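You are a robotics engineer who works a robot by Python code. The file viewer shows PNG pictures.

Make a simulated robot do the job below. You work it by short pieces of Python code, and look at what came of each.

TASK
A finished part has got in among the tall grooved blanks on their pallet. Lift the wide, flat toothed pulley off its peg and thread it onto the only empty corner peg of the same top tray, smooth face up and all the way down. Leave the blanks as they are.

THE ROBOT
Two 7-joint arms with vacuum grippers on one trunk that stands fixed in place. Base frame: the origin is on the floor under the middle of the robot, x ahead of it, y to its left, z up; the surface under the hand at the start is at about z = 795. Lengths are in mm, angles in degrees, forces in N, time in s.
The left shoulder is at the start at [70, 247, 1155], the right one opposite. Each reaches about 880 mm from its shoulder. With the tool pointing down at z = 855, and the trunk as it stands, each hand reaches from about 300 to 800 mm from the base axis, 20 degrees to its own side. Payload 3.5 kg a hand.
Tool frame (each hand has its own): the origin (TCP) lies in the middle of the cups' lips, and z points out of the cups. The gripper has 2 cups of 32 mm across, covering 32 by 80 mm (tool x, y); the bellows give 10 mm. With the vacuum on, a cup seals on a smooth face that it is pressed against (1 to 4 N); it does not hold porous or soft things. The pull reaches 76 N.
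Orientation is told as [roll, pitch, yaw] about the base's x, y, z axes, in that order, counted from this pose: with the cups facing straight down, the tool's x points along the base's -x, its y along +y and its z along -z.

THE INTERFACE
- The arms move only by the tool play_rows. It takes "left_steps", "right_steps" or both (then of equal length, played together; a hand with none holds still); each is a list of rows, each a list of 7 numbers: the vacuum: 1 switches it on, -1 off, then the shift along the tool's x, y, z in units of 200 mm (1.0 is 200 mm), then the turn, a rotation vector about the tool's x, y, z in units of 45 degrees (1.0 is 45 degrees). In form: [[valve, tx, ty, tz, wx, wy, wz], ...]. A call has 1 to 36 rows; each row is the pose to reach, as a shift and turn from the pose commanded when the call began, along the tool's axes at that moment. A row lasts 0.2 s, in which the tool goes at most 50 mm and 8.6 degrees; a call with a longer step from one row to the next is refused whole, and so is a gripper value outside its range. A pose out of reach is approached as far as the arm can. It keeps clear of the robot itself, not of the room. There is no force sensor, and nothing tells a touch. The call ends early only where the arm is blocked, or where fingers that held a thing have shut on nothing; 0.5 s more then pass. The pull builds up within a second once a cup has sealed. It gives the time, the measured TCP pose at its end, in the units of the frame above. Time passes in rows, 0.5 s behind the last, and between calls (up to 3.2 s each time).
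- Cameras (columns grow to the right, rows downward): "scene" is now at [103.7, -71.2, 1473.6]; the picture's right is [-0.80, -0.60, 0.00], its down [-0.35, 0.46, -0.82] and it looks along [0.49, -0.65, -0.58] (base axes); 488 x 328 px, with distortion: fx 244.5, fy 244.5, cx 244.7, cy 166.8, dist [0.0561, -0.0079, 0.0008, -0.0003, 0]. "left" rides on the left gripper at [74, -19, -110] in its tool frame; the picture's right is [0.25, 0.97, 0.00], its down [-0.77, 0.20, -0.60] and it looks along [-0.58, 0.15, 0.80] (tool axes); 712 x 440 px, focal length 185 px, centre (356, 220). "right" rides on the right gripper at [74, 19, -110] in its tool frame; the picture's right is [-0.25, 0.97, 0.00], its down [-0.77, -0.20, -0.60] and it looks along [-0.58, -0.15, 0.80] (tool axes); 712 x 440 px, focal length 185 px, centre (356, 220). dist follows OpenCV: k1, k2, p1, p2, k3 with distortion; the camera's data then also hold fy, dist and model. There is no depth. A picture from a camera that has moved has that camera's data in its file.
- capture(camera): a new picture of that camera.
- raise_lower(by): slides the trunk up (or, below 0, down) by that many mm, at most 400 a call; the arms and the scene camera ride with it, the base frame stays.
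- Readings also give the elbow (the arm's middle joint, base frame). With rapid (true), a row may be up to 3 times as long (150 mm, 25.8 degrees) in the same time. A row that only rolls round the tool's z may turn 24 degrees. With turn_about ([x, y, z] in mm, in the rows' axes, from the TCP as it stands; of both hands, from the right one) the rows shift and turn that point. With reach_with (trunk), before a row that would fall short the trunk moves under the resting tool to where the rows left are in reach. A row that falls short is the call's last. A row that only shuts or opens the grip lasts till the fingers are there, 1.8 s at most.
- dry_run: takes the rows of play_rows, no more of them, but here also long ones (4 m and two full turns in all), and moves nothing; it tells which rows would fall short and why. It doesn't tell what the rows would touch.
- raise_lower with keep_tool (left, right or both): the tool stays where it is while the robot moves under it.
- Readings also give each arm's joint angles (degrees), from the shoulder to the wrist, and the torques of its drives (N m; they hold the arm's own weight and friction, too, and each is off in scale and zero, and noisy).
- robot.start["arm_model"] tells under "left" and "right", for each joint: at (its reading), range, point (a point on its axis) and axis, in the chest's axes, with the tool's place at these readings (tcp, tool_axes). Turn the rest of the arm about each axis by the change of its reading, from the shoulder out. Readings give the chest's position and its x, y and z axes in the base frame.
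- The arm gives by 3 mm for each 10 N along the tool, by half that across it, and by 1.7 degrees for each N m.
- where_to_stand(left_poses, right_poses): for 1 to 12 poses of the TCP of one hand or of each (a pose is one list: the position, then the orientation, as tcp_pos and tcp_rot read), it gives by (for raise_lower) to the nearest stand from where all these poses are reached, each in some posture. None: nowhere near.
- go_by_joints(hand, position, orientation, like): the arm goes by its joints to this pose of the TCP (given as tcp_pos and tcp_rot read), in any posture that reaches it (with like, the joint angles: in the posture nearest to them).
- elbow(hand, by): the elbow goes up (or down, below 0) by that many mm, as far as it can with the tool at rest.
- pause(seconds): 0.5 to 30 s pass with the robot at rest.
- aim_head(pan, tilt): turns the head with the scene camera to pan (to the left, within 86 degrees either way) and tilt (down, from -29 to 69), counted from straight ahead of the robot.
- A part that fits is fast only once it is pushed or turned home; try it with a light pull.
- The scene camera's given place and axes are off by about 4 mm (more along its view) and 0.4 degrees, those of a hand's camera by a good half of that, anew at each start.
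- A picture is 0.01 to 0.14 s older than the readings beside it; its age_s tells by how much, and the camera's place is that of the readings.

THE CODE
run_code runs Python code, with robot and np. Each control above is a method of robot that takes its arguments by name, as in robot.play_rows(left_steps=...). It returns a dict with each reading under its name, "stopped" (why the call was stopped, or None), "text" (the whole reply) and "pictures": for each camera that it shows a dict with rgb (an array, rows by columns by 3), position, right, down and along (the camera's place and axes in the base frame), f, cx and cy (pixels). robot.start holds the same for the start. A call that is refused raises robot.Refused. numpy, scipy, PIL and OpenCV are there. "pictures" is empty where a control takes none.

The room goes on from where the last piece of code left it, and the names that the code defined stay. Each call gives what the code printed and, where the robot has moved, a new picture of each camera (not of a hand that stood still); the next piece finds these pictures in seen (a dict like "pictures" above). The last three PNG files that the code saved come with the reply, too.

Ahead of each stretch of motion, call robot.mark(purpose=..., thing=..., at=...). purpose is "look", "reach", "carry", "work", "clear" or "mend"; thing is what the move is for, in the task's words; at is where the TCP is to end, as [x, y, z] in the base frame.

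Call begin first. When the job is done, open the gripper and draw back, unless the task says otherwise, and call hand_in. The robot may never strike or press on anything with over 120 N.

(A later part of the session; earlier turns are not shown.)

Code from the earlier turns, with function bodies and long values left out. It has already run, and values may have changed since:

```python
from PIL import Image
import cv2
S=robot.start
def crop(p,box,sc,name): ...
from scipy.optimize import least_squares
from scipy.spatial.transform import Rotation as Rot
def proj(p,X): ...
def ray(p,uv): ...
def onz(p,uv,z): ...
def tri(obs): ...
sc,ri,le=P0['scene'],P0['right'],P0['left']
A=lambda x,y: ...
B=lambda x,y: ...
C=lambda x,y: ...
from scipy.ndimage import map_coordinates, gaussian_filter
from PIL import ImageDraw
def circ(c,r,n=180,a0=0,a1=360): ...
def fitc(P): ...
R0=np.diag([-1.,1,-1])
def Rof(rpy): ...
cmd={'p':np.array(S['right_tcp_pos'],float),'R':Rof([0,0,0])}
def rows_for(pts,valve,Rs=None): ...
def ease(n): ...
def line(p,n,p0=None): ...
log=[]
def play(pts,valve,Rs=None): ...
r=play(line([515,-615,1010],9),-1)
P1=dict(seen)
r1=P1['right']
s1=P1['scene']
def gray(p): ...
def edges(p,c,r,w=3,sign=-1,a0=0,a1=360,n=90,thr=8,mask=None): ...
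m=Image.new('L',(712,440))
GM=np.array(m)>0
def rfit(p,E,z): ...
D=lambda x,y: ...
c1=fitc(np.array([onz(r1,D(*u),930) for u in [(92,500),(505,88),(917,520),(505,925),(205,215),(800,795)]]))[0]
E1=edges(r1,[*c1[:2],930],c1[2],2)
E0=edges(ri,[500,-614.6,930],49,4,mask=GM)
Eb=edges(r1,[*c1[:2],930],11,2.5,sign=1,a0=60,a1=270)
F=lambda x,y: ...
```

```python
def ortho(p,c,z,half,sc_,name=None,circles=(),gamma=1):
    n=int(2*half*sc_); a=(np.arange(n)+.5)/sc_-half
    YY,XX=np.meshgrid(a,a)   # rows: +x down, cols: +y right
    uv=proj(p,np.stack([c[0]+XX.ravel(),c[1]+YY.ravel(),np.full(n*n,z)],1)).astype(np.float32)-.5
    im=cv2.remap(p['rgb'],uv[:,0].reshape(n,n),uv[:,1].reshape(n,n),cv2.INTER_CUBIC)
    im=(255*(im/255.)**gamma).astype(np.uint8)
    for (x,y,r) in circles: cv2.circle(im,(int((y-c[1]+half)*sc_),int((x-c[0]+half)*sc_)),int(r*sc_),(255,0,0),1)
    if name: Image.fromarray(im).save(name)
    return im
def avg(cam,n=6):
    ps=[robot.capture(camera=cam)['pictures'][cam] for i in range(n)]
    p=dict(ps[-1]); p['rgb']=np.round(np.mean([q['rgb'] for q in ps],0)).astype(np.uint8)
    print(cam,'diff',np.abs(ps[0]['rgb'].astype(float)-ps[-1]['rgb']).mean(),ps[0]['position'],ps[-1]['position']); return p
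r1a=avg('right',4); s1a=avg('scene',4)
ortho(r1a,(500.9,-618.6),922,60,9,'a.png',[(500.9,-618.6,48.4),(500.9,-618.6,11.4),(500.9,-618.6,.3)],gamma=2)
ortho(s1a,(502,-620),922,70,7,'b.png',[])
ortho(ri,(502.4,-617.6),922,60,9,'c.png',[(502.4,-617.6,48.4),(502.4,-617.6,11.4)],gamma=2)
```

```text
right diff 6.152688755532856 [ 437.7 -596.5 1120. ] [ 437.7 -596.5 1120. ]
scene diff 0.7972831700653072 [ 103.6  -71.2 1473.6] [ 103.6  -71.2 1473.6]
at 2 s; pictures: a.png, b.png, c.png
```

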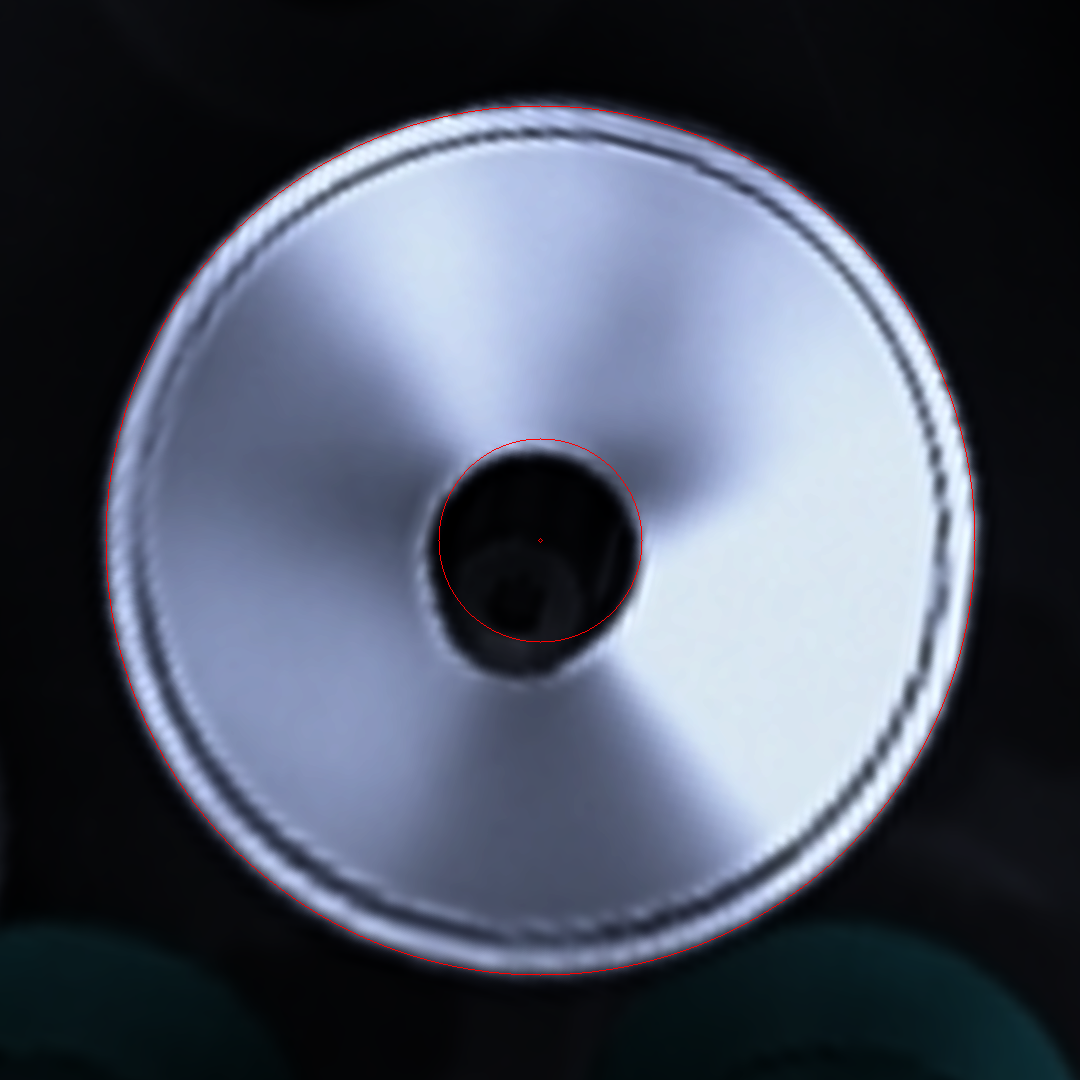

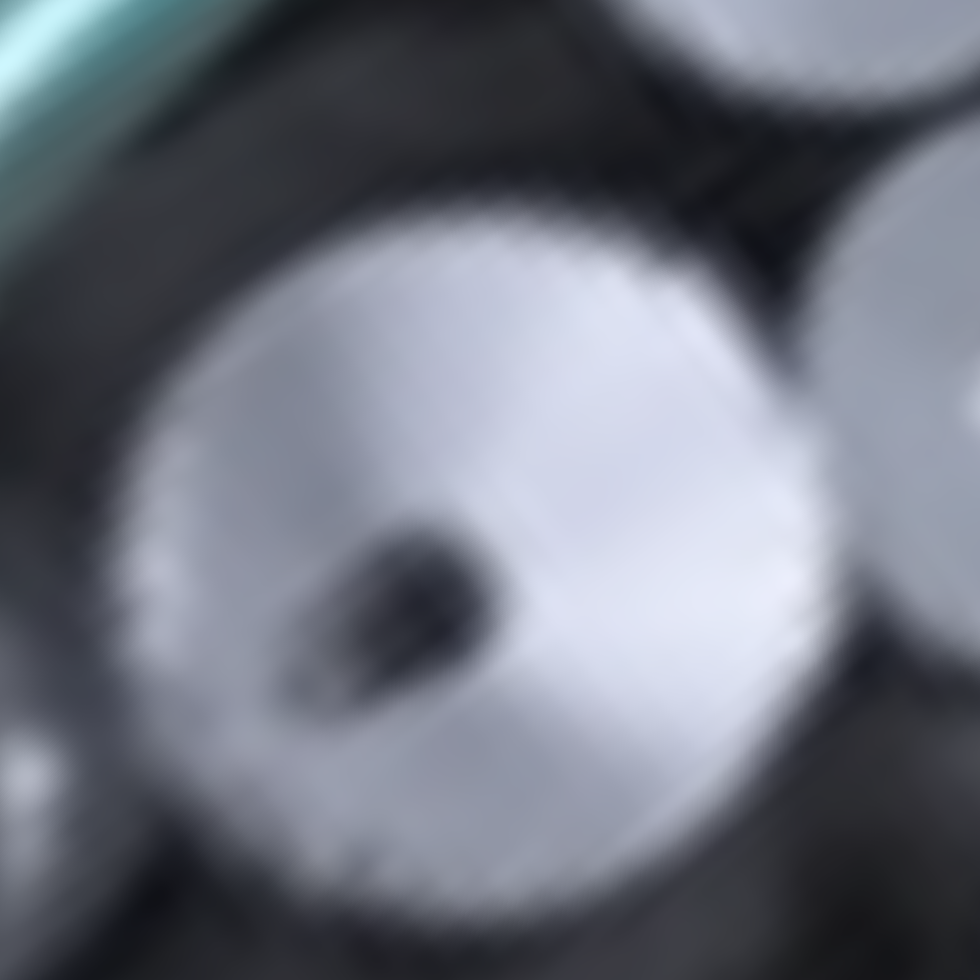

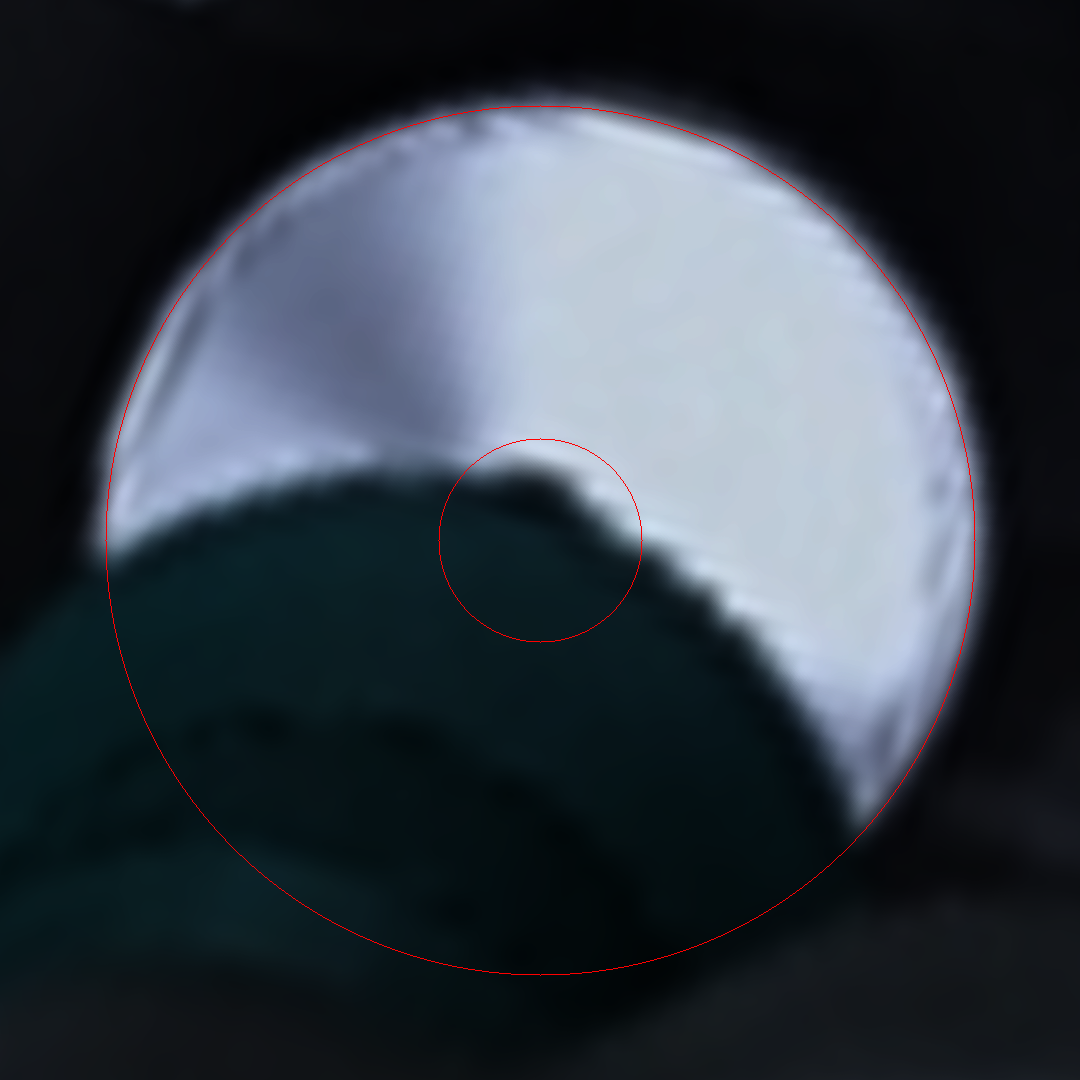

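```python
np.set_printoptions(precision=3,suppress=True)
def rel(p,tcp): 
    q=dict(p); q['position']=p['position']-np.array(tcp); return q
g1=rel(r1a,log[-1]['right_tcp_pos']); print(g1['position'],g1['right'],g1['down'],g1['along'])
G=lambda x,y:np.array([300+x/11,180+y/11])
cupR=[G(*u) for u in [(748,300),(760,228),(830,135),(920,80),(1040,55),(1140,78),(1220,145),(1256,240)]]
cupL=[G(*u) for u in [(53,420),(75,330),(150,260),(270,232),(380,255),(460,305),(503,350)]]
for z in (4,2,0,-2): print(z,fitc(np.array([onz(g1,u,z) for u in cupR])),fitc(np.array([onz(g1,u,z) for u in cupL])))
for z in (22,24,26,28): print(z,onz(g1,G(1067,553),z),onz(g1,G(238,718),z))
# bracket outline
for z in (12,14,16,18,20,22): print(z,'centre low',onz(g1,G(690,343),z),'centre top',onz(g1,G(690,420),z),'R low',onz(g1,G(1130,285),z),'R top',onz(g1,G(1150,368),z),'R far',onz(g1,G(1020,670),z))
ortho(g1,(0,0),20,45,11,'a.png',[(0,24,12),(0,-24,12),(0,0,13)],gamma=.7)
ortho(g1,(0,0),0,45,11,'b.png',[(0,24,16),(0,-24,16)],gamma=.7)
```

```text
[-76.6  18.6 109. ] [0.254 0.967 0.   ] [ 0.771 -0.203  0.604] [ 0.584 -0.153 -0.797]
4 (array([-5.129, 24.201, 15.415]), np.float64(0.10855615186311382)) (array([ -5.295, -21.735,  15.327]), np.float64(0.07830508592542428))
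2 (array([-3.768, 24.308, 15.708]), np.float64(0.1106238880890795)) (array([ -3.937, -22.503,  15.619]), np.float64(0.07979661137162004))
0 (array([-2.406, 24.415, 16.002]), np.float64(0.1126916243150438)) (array([ -2.579, -23.271,  15.911]), np.float64(0.08128813681782072))
-2 (array([-1.045, 24.521, 16.296]), np.float64(0.1147593605410102)) (array([ -1.221, -24.039,  16.203]), np.float64(0.08277966226402114))
22 [ 1.223 24.319 22.   ] [  1.544 -25.326  22.   ]
24 [-0.566 24.187 24.   ] [ -0.253 -24.316  24.   ]
26 [-2.355 24.056 26.   ] [ -2.049 -23.306  26.   ]
28 [-4.144 23.924 28.   ] [ -3.846 -22.296  28.   ]
12 centre low [-11.286   5.884  12.   ] centre top [-5.897  4.594 12.   ] R low [-8.815 30.901 12.   ] R top [-2.744 31.418 12.   ] R far [19.431 20.749 12.   ]
14 centre low [-12.633   6.147  14.   ] centre top [-7.355  4.883 14.   ] R low [-10.213  30.647  14.   ] R top [-4.267 31.154 14.   ] R far [17.451 20.705 14.   ]
16 centre low [-13.98    6.409  16.   ] centre top [-8.813  5.172 16.   ] R low [-11.61   30.394  16.   ] R top [-5.79  30.889 16.   ] R far [15.471 20.66  16.   ]
18 centre low [-15.326   6.671  18.   ] centre top [-10.271   5.46   18.   ] R low [-13.008  30.14   18.   ] R top [-7.313 30.625 18.   ] R far [13.491 20.616 18.   ]
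20 centre low [-16.673   6.933  20.   ] centre top [-11.729   5.749  20.   ] R low [-14.406  29.886  20.   ] R top [-8.836 30.361 20.   ] R far [11.511 20.572 20.   ]
22 centre low [-18.02    7.195  22.   ] centre top [-13.186   6.038  22.   ] R low [-15.803  29.633  22.   ] R top [-10.358  30.096  22.   ] R far [ 9.531 20.527 22.   ]
at 2 s; pictures: a.png, b.png
```

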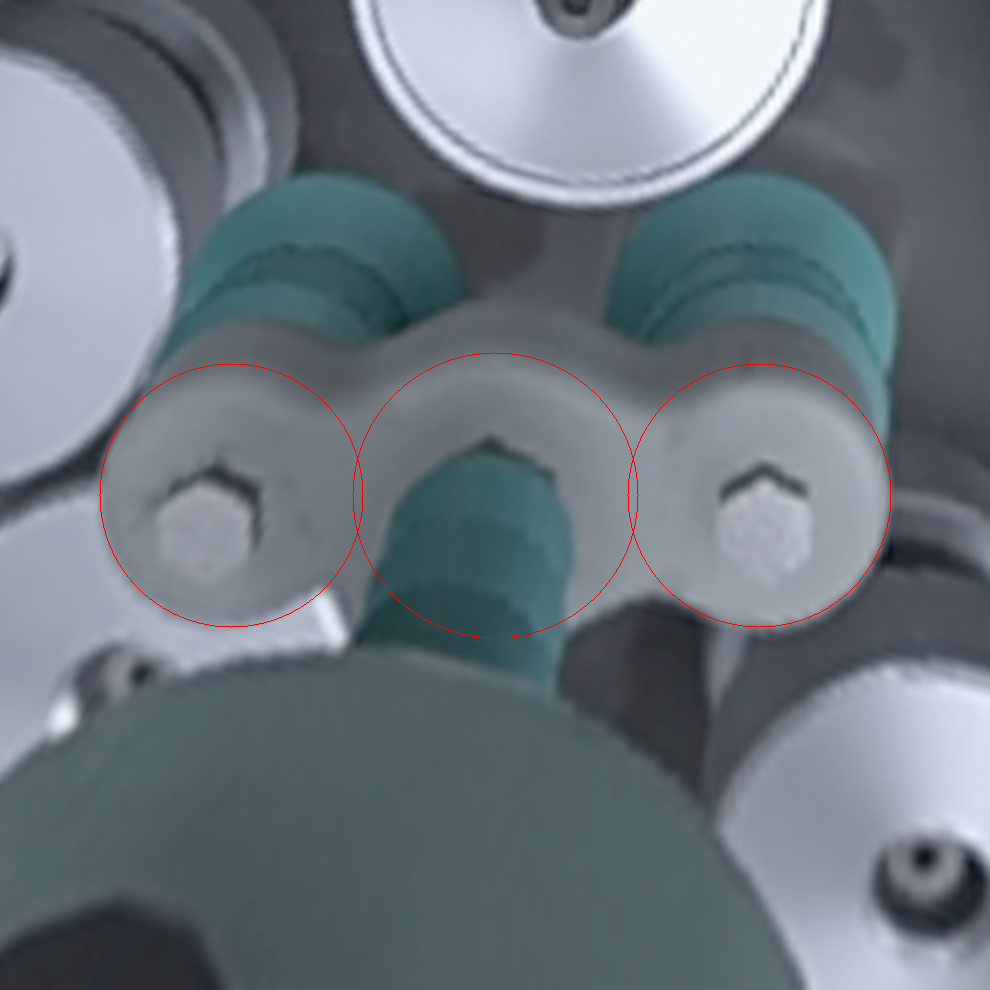

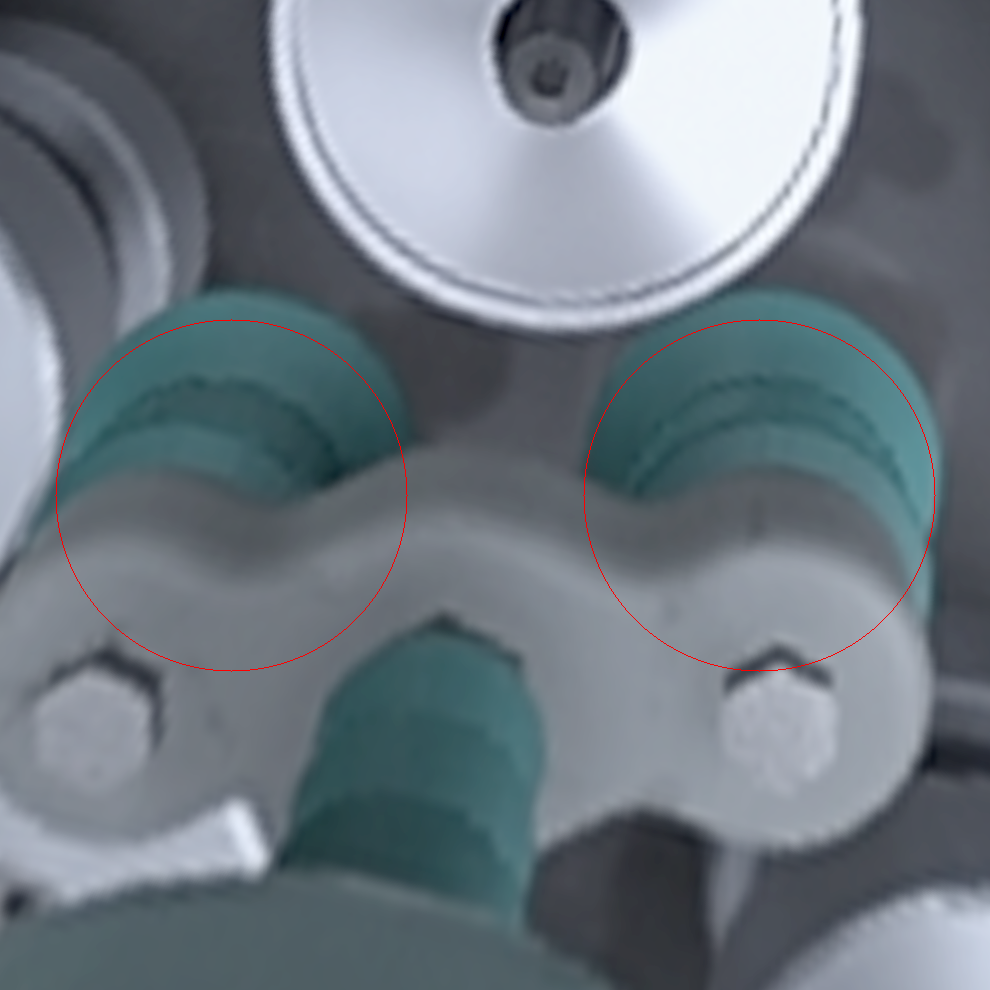

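```python
o=np.array([641.5,-307.4]); u=np.array([-76.3,-30.5]); v=(np.array([499.5,-618.3])-o-3*u)/2
print(u,v,np.linalg.norm(u),np.linalg.norm(v),u@v)
def gp(i,j): return o+i*u+j*v
def mosaic(p,name,z=945.5,half=16,s=5):
    rows=[]
    for j in range(5):
        rows.append(np.hstack([ortho(p,gp(i,j),z,half,s,None,[(*gp(i,j),.3)],gamma=.7) for i in range(7)]))
    Image.fromarray(np.vstack(rows)).save(name)
mosaic(ri,'a.png'); mosaic(r1a,'b.png'); mosaic(le,'c.png')
```

```text
[-76.3 -30.5] [  43.45 -109.7 ] 82.17018924159783 117.9914933374436 30.615000000000435
at 2 s; pictures: a.png, b.png, c.png
```

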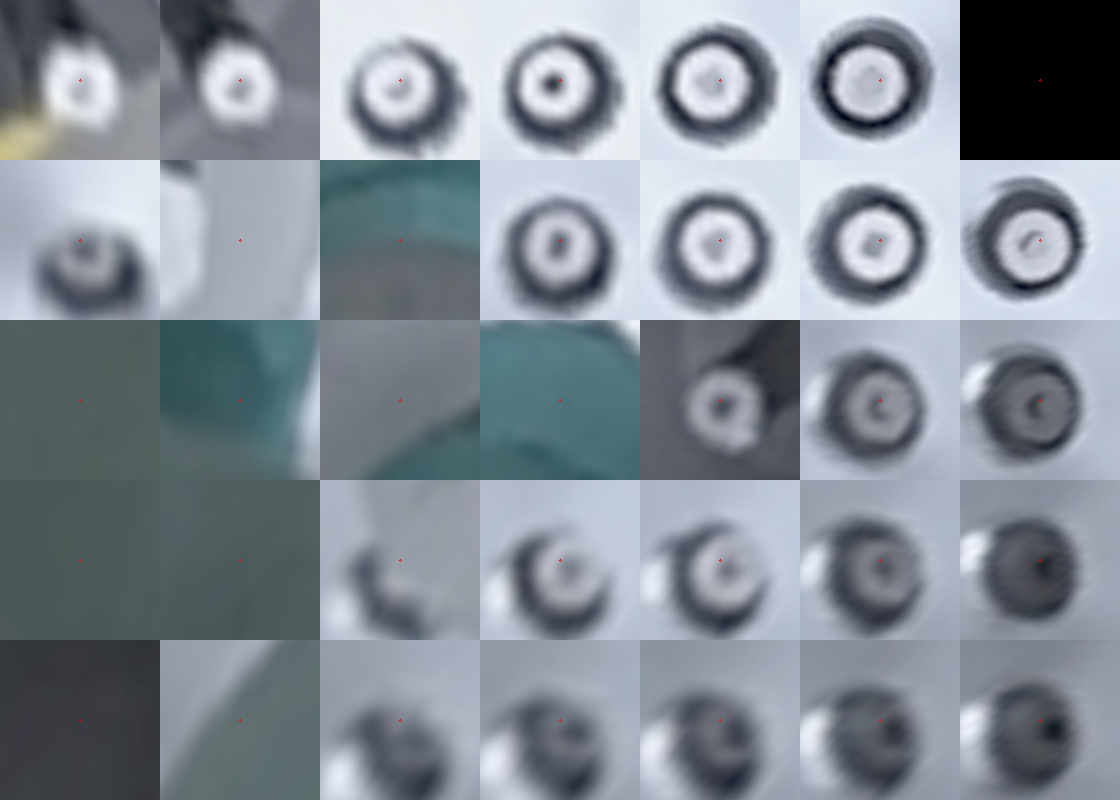

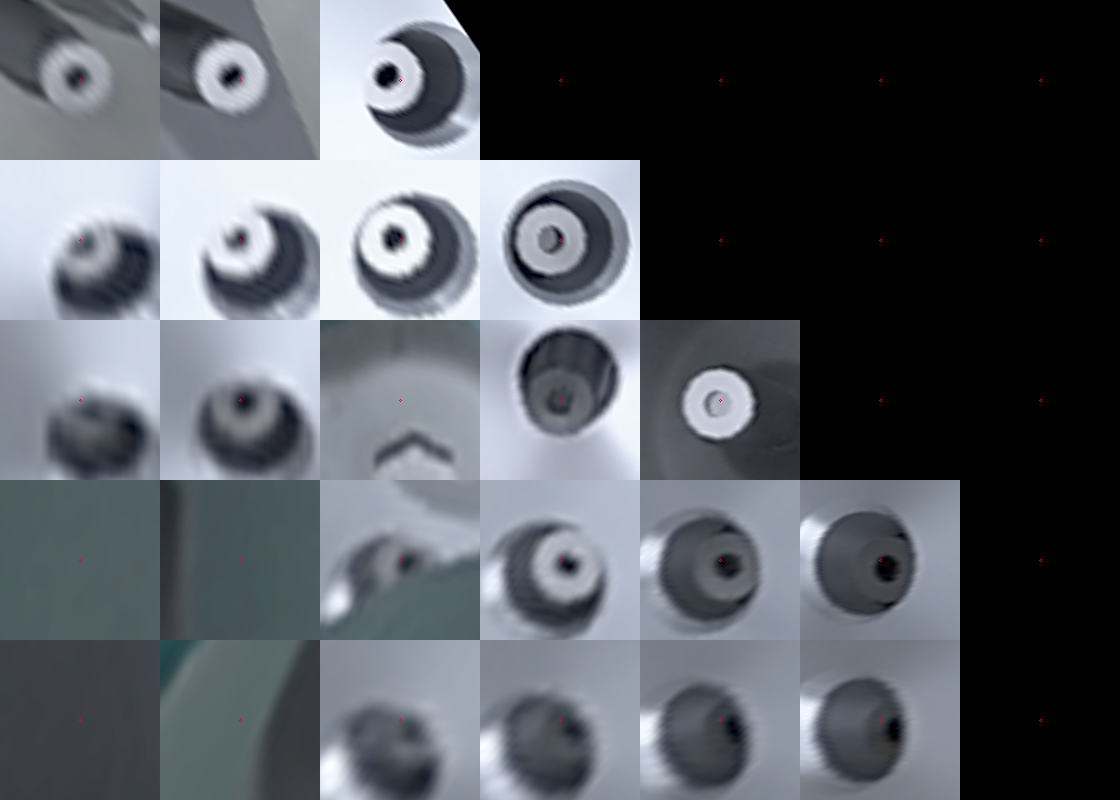

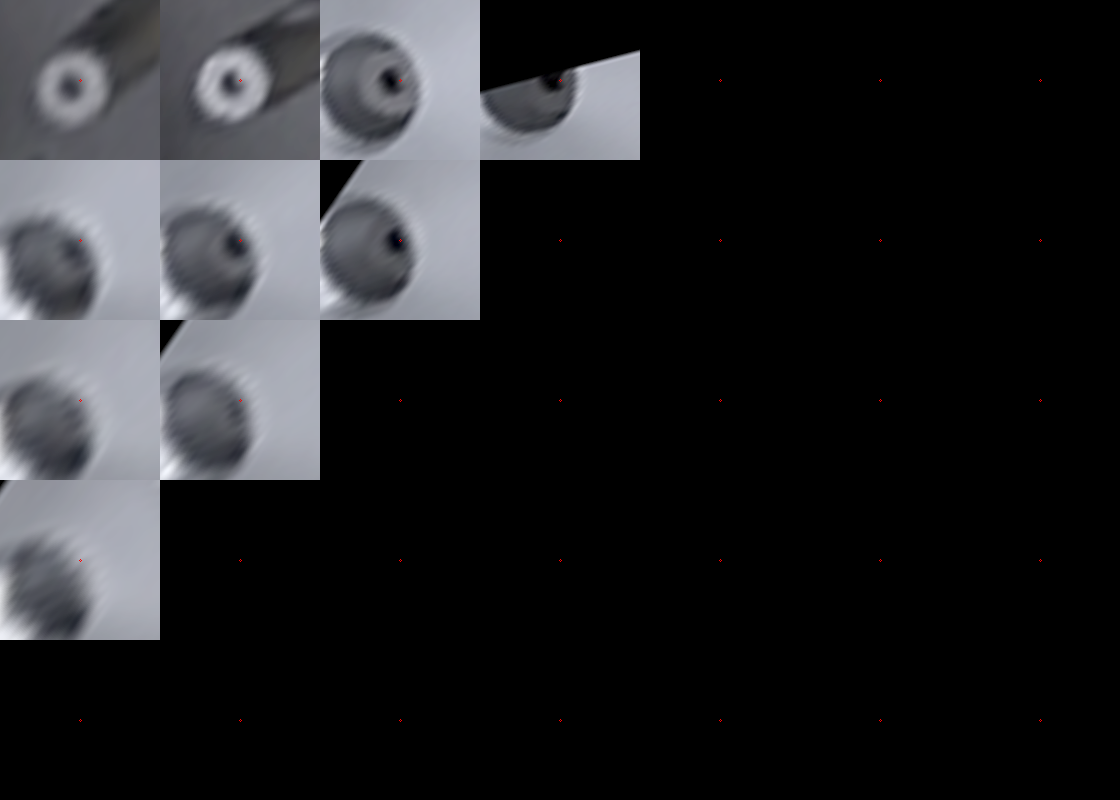

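```python
def frommos(p,pts,z=945.5):
    out=[]
    for x,y in pts:
        i,j=int(x//160),int(y//160); c=gp(i,j)
        out.append(((i,j),proj(p,[c[0]+(y-160*j-80)/5,c[1]+(x-160*i-80)/5,z])[0]))
    return out
ob0=frommos(ri,[(81,88),(239,86),(398,87),(554,84),(712,83),(869,83),(87,250),(559,246),(717,245),(876,244),(1033,244),(723,407),(881,408),(1040,407),(568,569),(726,568),(884,566),(1045,568),(893,732),(1052,730)])
ob1=frommos(r1a,[(76,77),(231,76),(387,76),(86,241),(238,239),(394,238),(550,239),(243,402),(561,400),(718,404),(407,563),(568,565),(728,566),(887,568),(733,730),(895,730)])
obl=frommos(le,[(72,88),(232,83),(391,80),(72,250),(234,245),(396,240)])
views=[dict(p=ri,ob=ob0,cam=0),dict(p=r1a,ob=ob1,cam=0),dict(p=le,ob=obl,cam=1)]
def corr(p,m):
    q=dict(p); R=Rot.from_rotvec(m[3:6],degrees=True).as_matrix()
    q['position']=p['position']+m[:3]
    for k in ('right','down','along'): q[k]=R@p[k]
    return q
def peg(g,i,j):
    a=np.radians(g[3]); e=np.array([np.cos(a),np.sin(a)]); f=np.array([e[1],-e[0]])
    return np.array([*(g[:2]-i*g[4]*e+j*g[5]*f),g[2]])
def BA():
    nv=len(views)
    def res(x):
        g=x[:6]; M=[x[6:12],x[12:18]]; out=[]
        for k,V in enumerate(views):
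            e=x[18+6*k:24+6*k]; q=corr(V['p'],M[V['cam']]+e)
            for ij,uv in V['ob']: out+=list((proj(q,peg(g,*ij))[0]-uv)/0.2)
            out+=list(e[:3]/0.25)+list(e[3:]/0.05)
        for m in M: out+=list(m[:3]/2)+list(m[3:]/0.25)
        q=corr(g1,M[0]+x[24:30])
        for cs,y in ((cupR,24),(cupL,-24)):
            for uv in cs:
                X=onz(q,uv,0); out.append((np.hypot(X[0],X[1]-y)-16)/0.4)
        return np.array(out)
    r=least_squares(res,np.r_[641.5,-307.4,945.5,21.8,82,118,np.zeros(12+6*nv)],loss='soft_l1')
    sd=np.sqrt(np.diag(np.linalg.inv(r.jac.T@r.jac)))
    print('rms',r.fun.std()); print(r.x.reshape(-1,6)); print('sd',sd[:12]); return r.x
X=BA(); g=X[:6]; M=X[6:12]
print('src',peg(g,3,2),'dst',peg(g,0,0))
q0=corr(ri,M+X[18:24]); q1=corr(r1a,M+X[24:30]); ql=corr(le,X[12:18]+X[30:36])
for z in (918,920,922,924,926,928,930): print(z,rfit(q0,E0,z)[0],rfit(q1,E1,z)[0],rfit(q1,Eb,z)[0])
# tray height from the wear rings
ringR=[F(*u) for u in [(100,730),(160,625),(300,520),(480,467),(578,525),(530,625),(190,800)]]
ringL=[np.array([120+x/8,110+y/8]) for x,y in [(426,535),(520,466),(640,505),(725,595),(742,655),(670,720),(460,620)]]
for z in (894,896,898,900): print(z,fitc(np.array([onz(q1,u,z) for u in ringR]))[0],fitc(np.array([onz(ql,u,z) for u in ringL]))[0])
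```

```text
rms 0.6791204966144152
[[ 644.524 -308.346  945.018   21.889   82.64   117.566]
 [   2.242   -0.146    0.949   -0.051    0.2     -0.167]
 [   2.503    0.096   -1.458   -0.122    0.12     0.087]
 [  -0.17    -0.078   -0.055   -0.009    0.011    0.044]
 [   0.217    0.076    0.07     0.007   -0.005   -0.061]
 [   0.025    0.002   -0.018   -0.004    0.004    0.003]]
sd [0.832 0.623 0.698 0.128 0.143 0.204 0.492 0.376 0.649 0.044 0.058 0.139]
src [ 502.137 -618.953  945.018] dst [ 644.524 -308.346  945.018]
918 [ 505.261 -620.155   49.771] [ 504.094 -619.615   49.583] [ 506.096 -620.333   11.707]
920 [ 504.166 -619.477   49.504] [ 503.465 -619.388   49.094] [ 505.447 -620.099   11.592]
922 [ 503.071 -618.8     49.237] [ 502.835 -619.161   48.606] [ 504.797 -619.864   11.476]
924 [ 501.975 -618.123   48.97 ] [ 502.205 -618.934   48.117] [ 504.148 -619.63    11.361]
926 [ 500.88  -617.445   48.702] [ 501.575 -618.707   47.629] [ 503.498 -619.396   11.246]
928 [ 499.785 -616.768   48.435] [ 500.945 -618.48    47.14 ] [ 502.849 -619.162   11.13 ]
930 [ 498.69  -616.091   48.168] [ 500.316 -618.253   46.652] [ 502.199 -618.928   11.015]
894 [ 644.514 -307.869   36.653] [ 643.72  -310.243   36.993]
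896 [ 642.714 -310.412   36.33 ] [ 642.274 -308.625   36.784]
898 [ 640.914 -312.956   36.007] [ 640.828 -307.007   36.576]
900 [ 639.113 -315.499   35.684] [ 639.381 -305.388   36.367]
at 2 s; pictures: none, as the robot has not moved
```

```python
def slerp(R1,n):
    w=Rot.from_matrix(R1@cmd['R'].T).as_rotvec(); return [Rot.from_rotvec(w*s).as_matrix()@cmd['R'] for s in ease(n)]
Rg=Rof([0,7,0])
print(robot.dry_run(right_steps=rows_for([[525,-619,944],[522,-619,918],[522,-619,1010],[665,-308,1010],[665,-308,918]],-1,[Rg]*5))['text'])
robot.mark(purpose='reach',thing='toothed pulley',at=[522.5,-619,923])
r=play(line([525.5,-618.9,942],7),-1,slerp(Rg,7))
```

```text
every row is in reach
time: 4.2
left_tcp_pos: [458.5, -4.5, 1141.4]
left_tcp_rot: [0.0, 0.1, 0.0]
left_joint angles: [151.0, -1.5, 51.7, 97.2, 40.6, -55.9, 12.9]
left_joint torques: [14.13, 5.36, 4.3, -6.81, 0.06, -0.04, -0.02]
left_elbow: [261.6, 215.9, 1457.3]
right_tcp_pos: [524.0, -619.0, 941.8]
right_tcp_rot: [0.1, 6.7, 0.0]
right_joint angles: [121.6, 25.7, -38.0, 66.2, -28.9, -56.0, -17.9]
right_joint torques: [19.51, -10.97, -3.77, -6.37, -0.2, 0.01, 0.06]
right_elbow: [349.6, -418.0, 1298.9]
right joints allow a turn about the tool's z of: [270.0, -190.0]
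trunk travel left (down, up): [-651.0, 189.0]
chest position: [0.1, -0.1, 1155.6]
chest axes: [[1.0, 0.0, 0.0], [0.0, 1.0, 0.0001], [0.0, -0.0001, 1.0]]
head pan, tilt: [-53.0, 35.3]
cmd [ 525.5 -618.9  942. ]
at 4 s; pictures: scene, right
```

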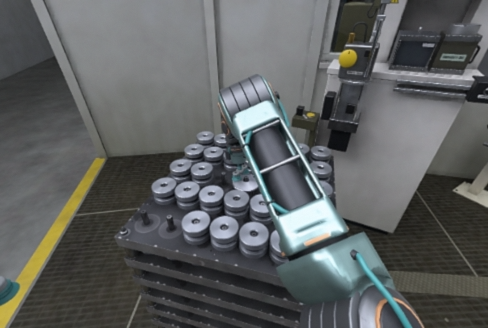

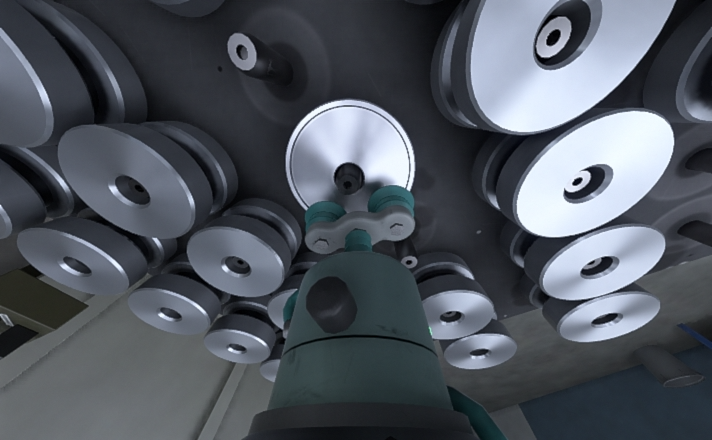

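```python
r2=seen['right']
def Rcam(p): return np.stack([p['right'],p['down'],p['along']],1)
def fix(p,M_=None,e=np.zeros(6)):
    M_=M if M_ is None else M_
    Rr=Rcam(p)@Rcam(r1a).T
    return corr(p,np.r_[Rr@M_[:3],Rr@M_[3:]]+e)
q2=fix(r2)
E2=edges(q2,[502.5,-619,923],48.3,2,mask=GM,n=140); Eb2=edges(q2,[502.2,-619,930],11,2.5,sign=1,a0=60,a1=270)
Ep=edges(q2,peg(g,4,2),7.2,2.5)
for z in (920,922,924,926,928,930): print(z,rfit(q1,E1,z)[0],rfit(q2,E2,z),rfit(q1,Eb,z)[0],rfit(q2,Eb2,z)[0])
print(rfit(q2,Ep,945),peg(g,4,2))
mosaic(q2,'a.png',z=945.5)
crop(q2,(275,90,425,240),7,'b.png')
ortho(q2,peg(g,4,2)+[4,4,0],940,20,20,'c.png',[(*peg(g,4,2)[:2],9)],gamma=.5);
```

```text
920 [ 503.465 -619.388   49.094] (array([ 504.566, -619.811,   48.95 ]), np.float64(0.06), 90) [ 505.447 -620.099   11.592] [ 506.321 -620.704   11.881]
922 [ 502.835 -619.161   48.606] (array([ 504.013, -619.53 ,   48.248]), np.float64(0.06), 90) [ 504.797 -619.864   11.476] [ 505.744 -620.411   11.711]
924 [ 502.205 -618.934   48.117] (array([ 503.461, -619.249,   47.546]), np.float64(0.06), 90) [ 504.148 -619.63    11.361] [ 505.166 -620.117   11.54 ]
926 [ 501.575 -618.707   47.629] (array([ 502.908, -618.969,   46.844]), np.float64(0.06), 90) [ 503.498 -619.396   11.246] [ 504.588 -619.824   11.37 ]
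928 [ 500.945 -618.48    47.14 ] (array([ 502.356, -618.688,   46.142]), np.float64(0.05), 90) [ 502.849 -619.162   11.13 ] [ 504.011 -619.53    11.2  ]
930 [ 500.316 -618.253   46.652] (array([ 501.804, -618.407,   45.44 ]), np.float64(0.05), 90) [ 502.199 -618.928   11.015] [ 503.433 -619.237   11.029]
(array([ 427.592, -649.919,    6.712]), np.float64(0.04), 73) [ 425.455 -649.762  945.018]
at 4 s; pictures: a.png, b.png, c.png
```

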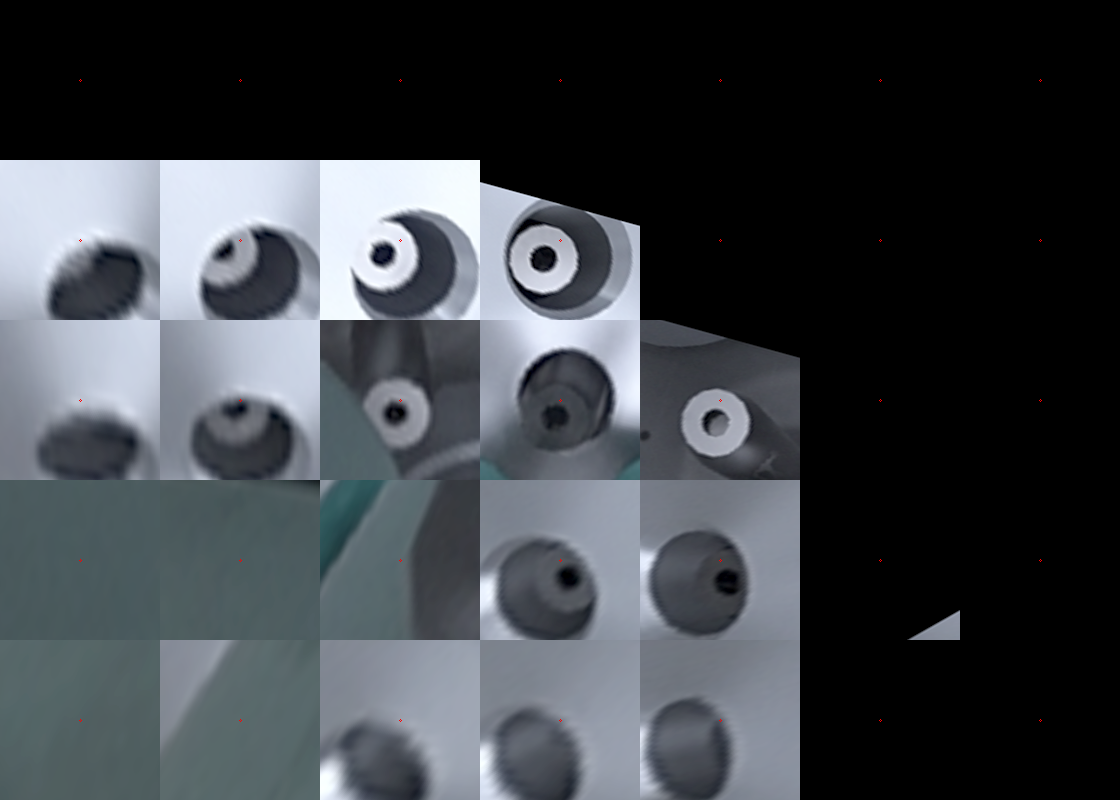

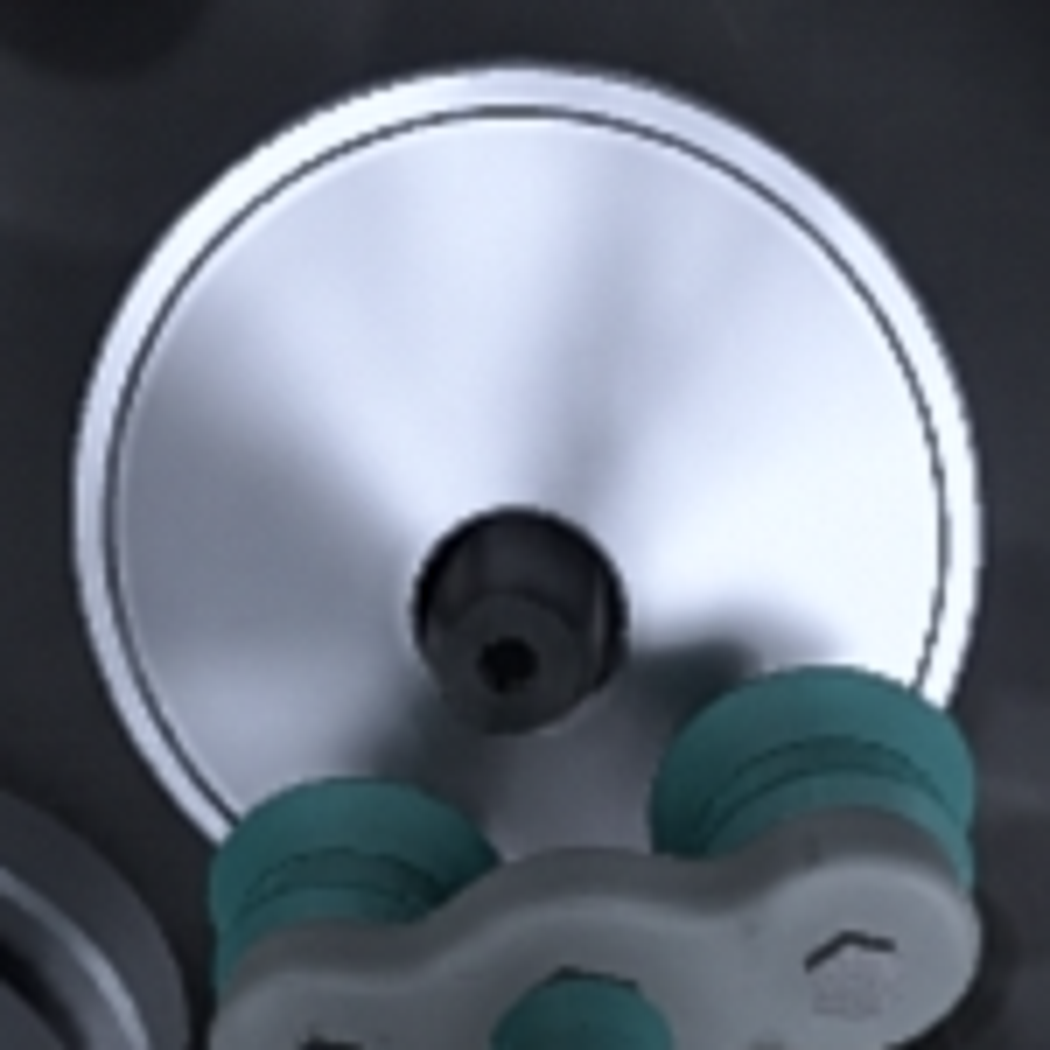

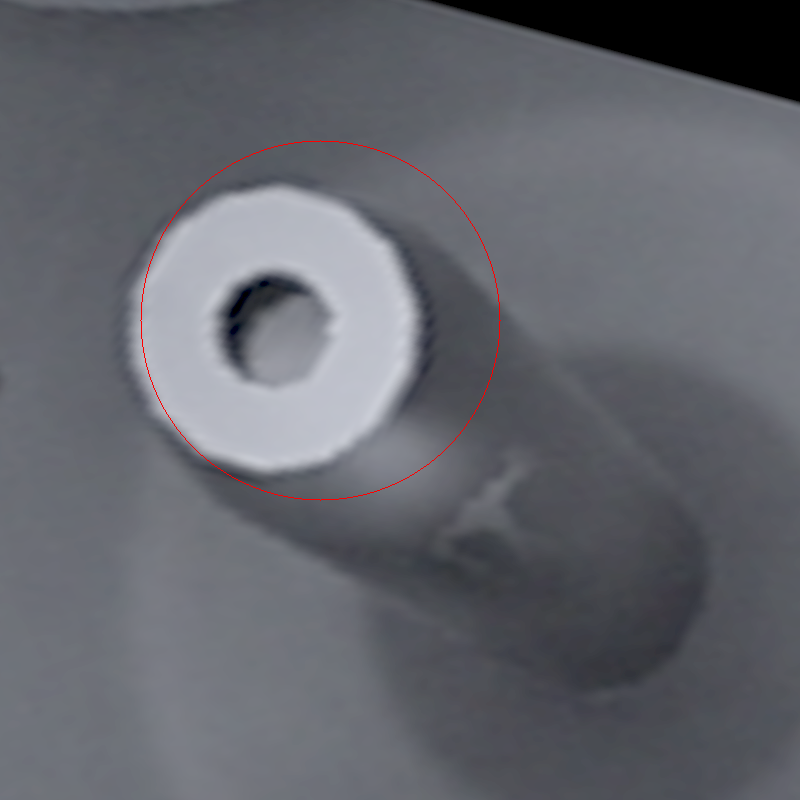

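```python
ob2=frommos(q2,[(382,255),(543,259),(397,413),(557,416),(716,423),(569,577),(729,581),(236,409),(224,248)])
views=[dict(p=ri,ob=ob0,cam=0),dict(p=r1a,ob=ob1,cam=0),dict(p=le,ob=obl,cam=1),dict(p=r2,ob=ob2,cam=0)]
for p,rr in ((ri,S),(r1a,log[0]),(r2,log[1])):
    Rt=Rof(rr['right_tcp_rot']); print(Rt.T@(p['position']-rr['right_tcp_pos']),Rt.T@p['along'],Rot.from_matrix(Rcam(p)@Rcam(r1a).T).as_rotvec(degrees=True))
def BA(sp=0.4,sr=0.1):
    nv=len(views)
    def cams(x): return [fix(V['p'],x[6:12],x[18+6*k:24+6*k]) if V['cam']==0 else corr(V['p'],x[12:18]+x[18+6*k:24+6*k]) for k,V in enumerate(views)]
    def res(x):
        g=x[:6]; M=[x[6:12],x[12:18]]; out=[]; Q=cams(x)
        for k,V in enumerate(views):
            e=x[18+6*k:24+6*k]
            for ij,uv in V['ob']: out+=list((proj(Q[k],peg(g,*ij))[0]-uv)/0.2)
            out+=list(e[:3]/sp)+list(e[3:]/sr)
        for m in M: out+=list(m[:3]/2)+list(m[3:]/0.25)
        q=corr(g1,M[0])
        for cs,y in ((cupR,24),(cupL,-24)):
            for uv in cs:
                X=onz(q,uv,0); out.append((np.hypot(X[0],X[1]-y)-16)/0.5)
        return np.array(out)
    r=least_squares(res,np.r_[641.5,-307.4,945.5,21.8,82,118,np.zeros(12+6*nv)],loss='soft_l1')
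    print('rms',r.fun.std()); print(r.x.reshape(-1,6)); return r.x,cams(r.x)
X,Q=BA(); g=X[:6]; M=X[6:12]; q0,q1,ql,q2=Q
print('src',peg(g,3,2),'dst',peg(g,0,0))
for z in (920,922,924,926,928,930): print(z,rfit(q0,E0,z)[0],rfit(q1,E1,z)[0],rfit(q2,E2,z)[0],rfit(q1,Eb,z)[0],rfit(q2,Eb2,z)[0])
gq=corr(g1,M); cR=fitc(np.array([onz(gq,u_,0) for u_ in cupR]))[0]; cL=fitc(np.array([onz(gq,u_,0) for u_ in cupL]))[0]; print(cR,cL)
tcp_c=Rcam(gq).T@(np.r_[(cR+cL)[:2]/2,0]-gq['position'])
for q in (q0,q1,q2): print('tcp',q['position']+Rcam(q)@tcp_c)
```

```text
[  75.7     19.19  -108.867] [-0.584 -0.156  0.797] [-0.044 -0.006 -0.084]
[  76.79    18.79  -108.834] [-0.585 -0.155  0.796] [-0.  0. -0.]
[  73.539   19.091 -109.133] [-0.582 -0.153  0.799] [0.058 6.883 0.085]
rms 0.8259525412646017
[[ 646.105 -307.154  943.814   21.993   83.005  118.001]
 [   2.377   -0.274    0.996   -0.031    0.182   -0.098]
 [   2.462    1.798   -1.166   -0.086    0.117    0.174]
 [  -0.208   -0.195   -0.01    -0.025   -0.013    0.079]
 [   1.244   -0.061   -0.47    -0.017    0.011   -0.047]
 [   0.063    0.054   -0.041   -0.013    0.017    0.023]
 [  -0.339    0.204    0.772    0.029    0.054   -0.06 ]]
src [ 503.589 -619.236  943.814] dst [ 646.105 -307.154  943.814]
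920 [ 504.876 -619.403   49.532] [ 504.514 -619.52    48.975] [ 504.481 -619.683   49.209] [ 506.492 -620.225   11.564] [ 506.257 -620.595   11.945]
922 [ 503.777 -618.728   49.265] [ 503.884 -619.294   48.487] [ 503.93  -619.404   48.508] [ 505.842 -619.992   11.448] [ 505.68  -620.304   11.775]
924 [ 502.679 -618.052   48.997] [ 503.254 -619.067   47.998] [ 503.379 -619.126   47.806] [ 505.192 -619.758   11.333] [ 505.104 -620.012   11.605]
926 [ 501.581 -617.377   48.73 ] [ 502.623 -618.841   47.51 ] [ 502.828 -618.848   47.104] [ 504.542 -619.525   11.218] [ 504.528 -619.721   11.434]
928 [ 500.483 -616.701   48.463] [ 501.993 -618.615   47.021] [ 502.277 -618.569   46.403] [ 503.892 -619.292   11.102] [ 503.951 -619.43    11.264]
930 [ 499.384 -616.026   48.195] [ 501.363 -618.388   46.533] [ 501.726 -618.291   45.701] [ 503.242 -619.058   10.987] [ 503.375 -619.139   11.094]
[ 0.171 23.994 16.116] [ -0.053 -24.041  16.041]
tcp [ 375.583 -512.661 1180.837]
tcp [ 515.559 -615.275 1010.518]
tcp [ 526.297 -618.306  942.08 ]
at 4 s; pictures: none, as the robot has not moved
```

```python
c=robot.capture(camera='right'); print(c['text']); print(c['pictures']['right']['position'],r2['position'])
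```

```text
taken
[ 463.7 -600.1 1058.8] [ 463.7 -600.1 1058.8]
at 4 s; pictures: none, as the robot has not moved
```

```python
robot.mark(purpose='reach',thing='toothed pulley',at=[522.7,-619.7,920])
r=play(line([522.7,-619.7,920],5),[-1,-1,1,1,1])
```

```text
time: 5.8
left_tcp_pos: [458.5, -4.1, 1141.3]
left_tcp_rot: [0.0, 0.1, 0.0]
left_joint angles: [151.0, -1.5, 51.7, 97.2, 40.6, -55.8, 12.9]
left_joint torques: [13.64, 5.51, 4.06, -6.85, 0.03, -0.07, -0.04]
left_elbow: [261.6, 215.9, 1457.3]
right_tcp_pos: [523.3, -620.5, 922.6]
right_tcp_rot: [0.1, 6.7, 0.1]
right_joint angles: [119.4, 26.3, -37.3, 66.1, -28.7, -54.0, -18.3]
right_joint torques: [17.36, -8.01, -4.08, -5.8, 0.05, -0.05, 0.07]
right_elbow: [355.1, -421.5, 1286.5]
right joints allow a turn about the tool's z of: [270.0, -190.0]
trunk travel left (down, up): [-651.0, 189.0]
chest position: [0.0, 0.3, 1155.6]
chest axes: [[1.0, 0.0001, 0.0], [-0.0001, 1.0, -0.0003], [0.0, 0.0003, 1.0]]
head pan, tilt: [-53.0, 35.3]
cmd [ 522.7 -619.7  920. ]
at 6 s; pictures: scene, right
```

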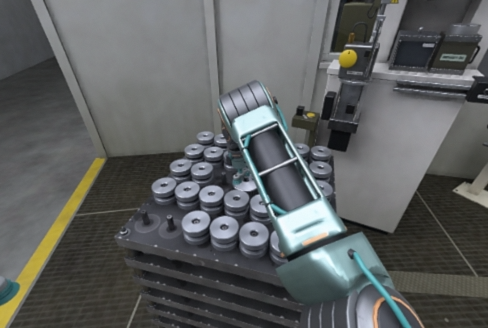

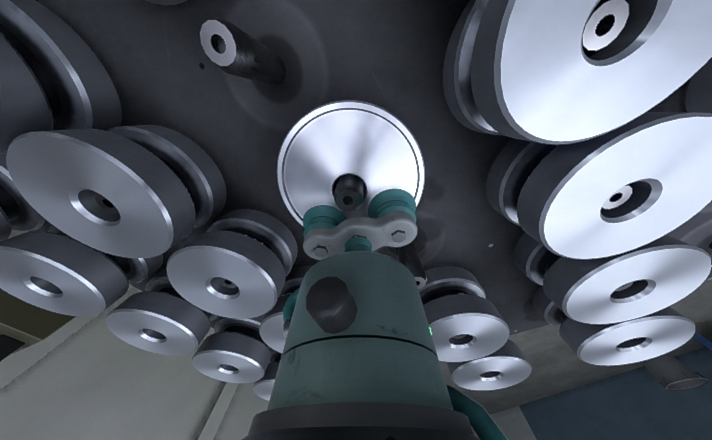

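```python
r3=seen['right']; q3=fix(r3,e=X[36:42]); print(r3['position'],'tcp',q3['position']+Rcam(q3)@tcp_c)
crop(r3,(270,95,435,265),6,'a.png'); crop(r3,(295,165,425,265),9,'b.png')
E3=edges(q3,[503.8,-619.3,922.3],48.3,3,mask=GM,n=140); Eb3=edges(q3,[503.8,-619.3,928.5],11,2.5,sign=1,a0=60,a1=270)
print(rfit(q3,E3,922.3),rfit(q3,Eb3,928.5),rfit(q3,edges(q3,peg(g,4,2),7,2.5),g[2]),peg(g,4,2))
```

```text
[ 461.2 -601.2 1039. ] tcp [ 524.025 -619.261  922.385]
(array([ 503.93 , -619.481,   48.584]), np.float64(0.06), 87) (array([ 503.941, -619.546,   11.343]), np.float64(0.06), 90) (array([ 426.388, -650.968,    6.833]), np.float64(0.04), 90) [ 426.624 -650.32   943.814]
at 6 s; pictures: a.png, b.png
```

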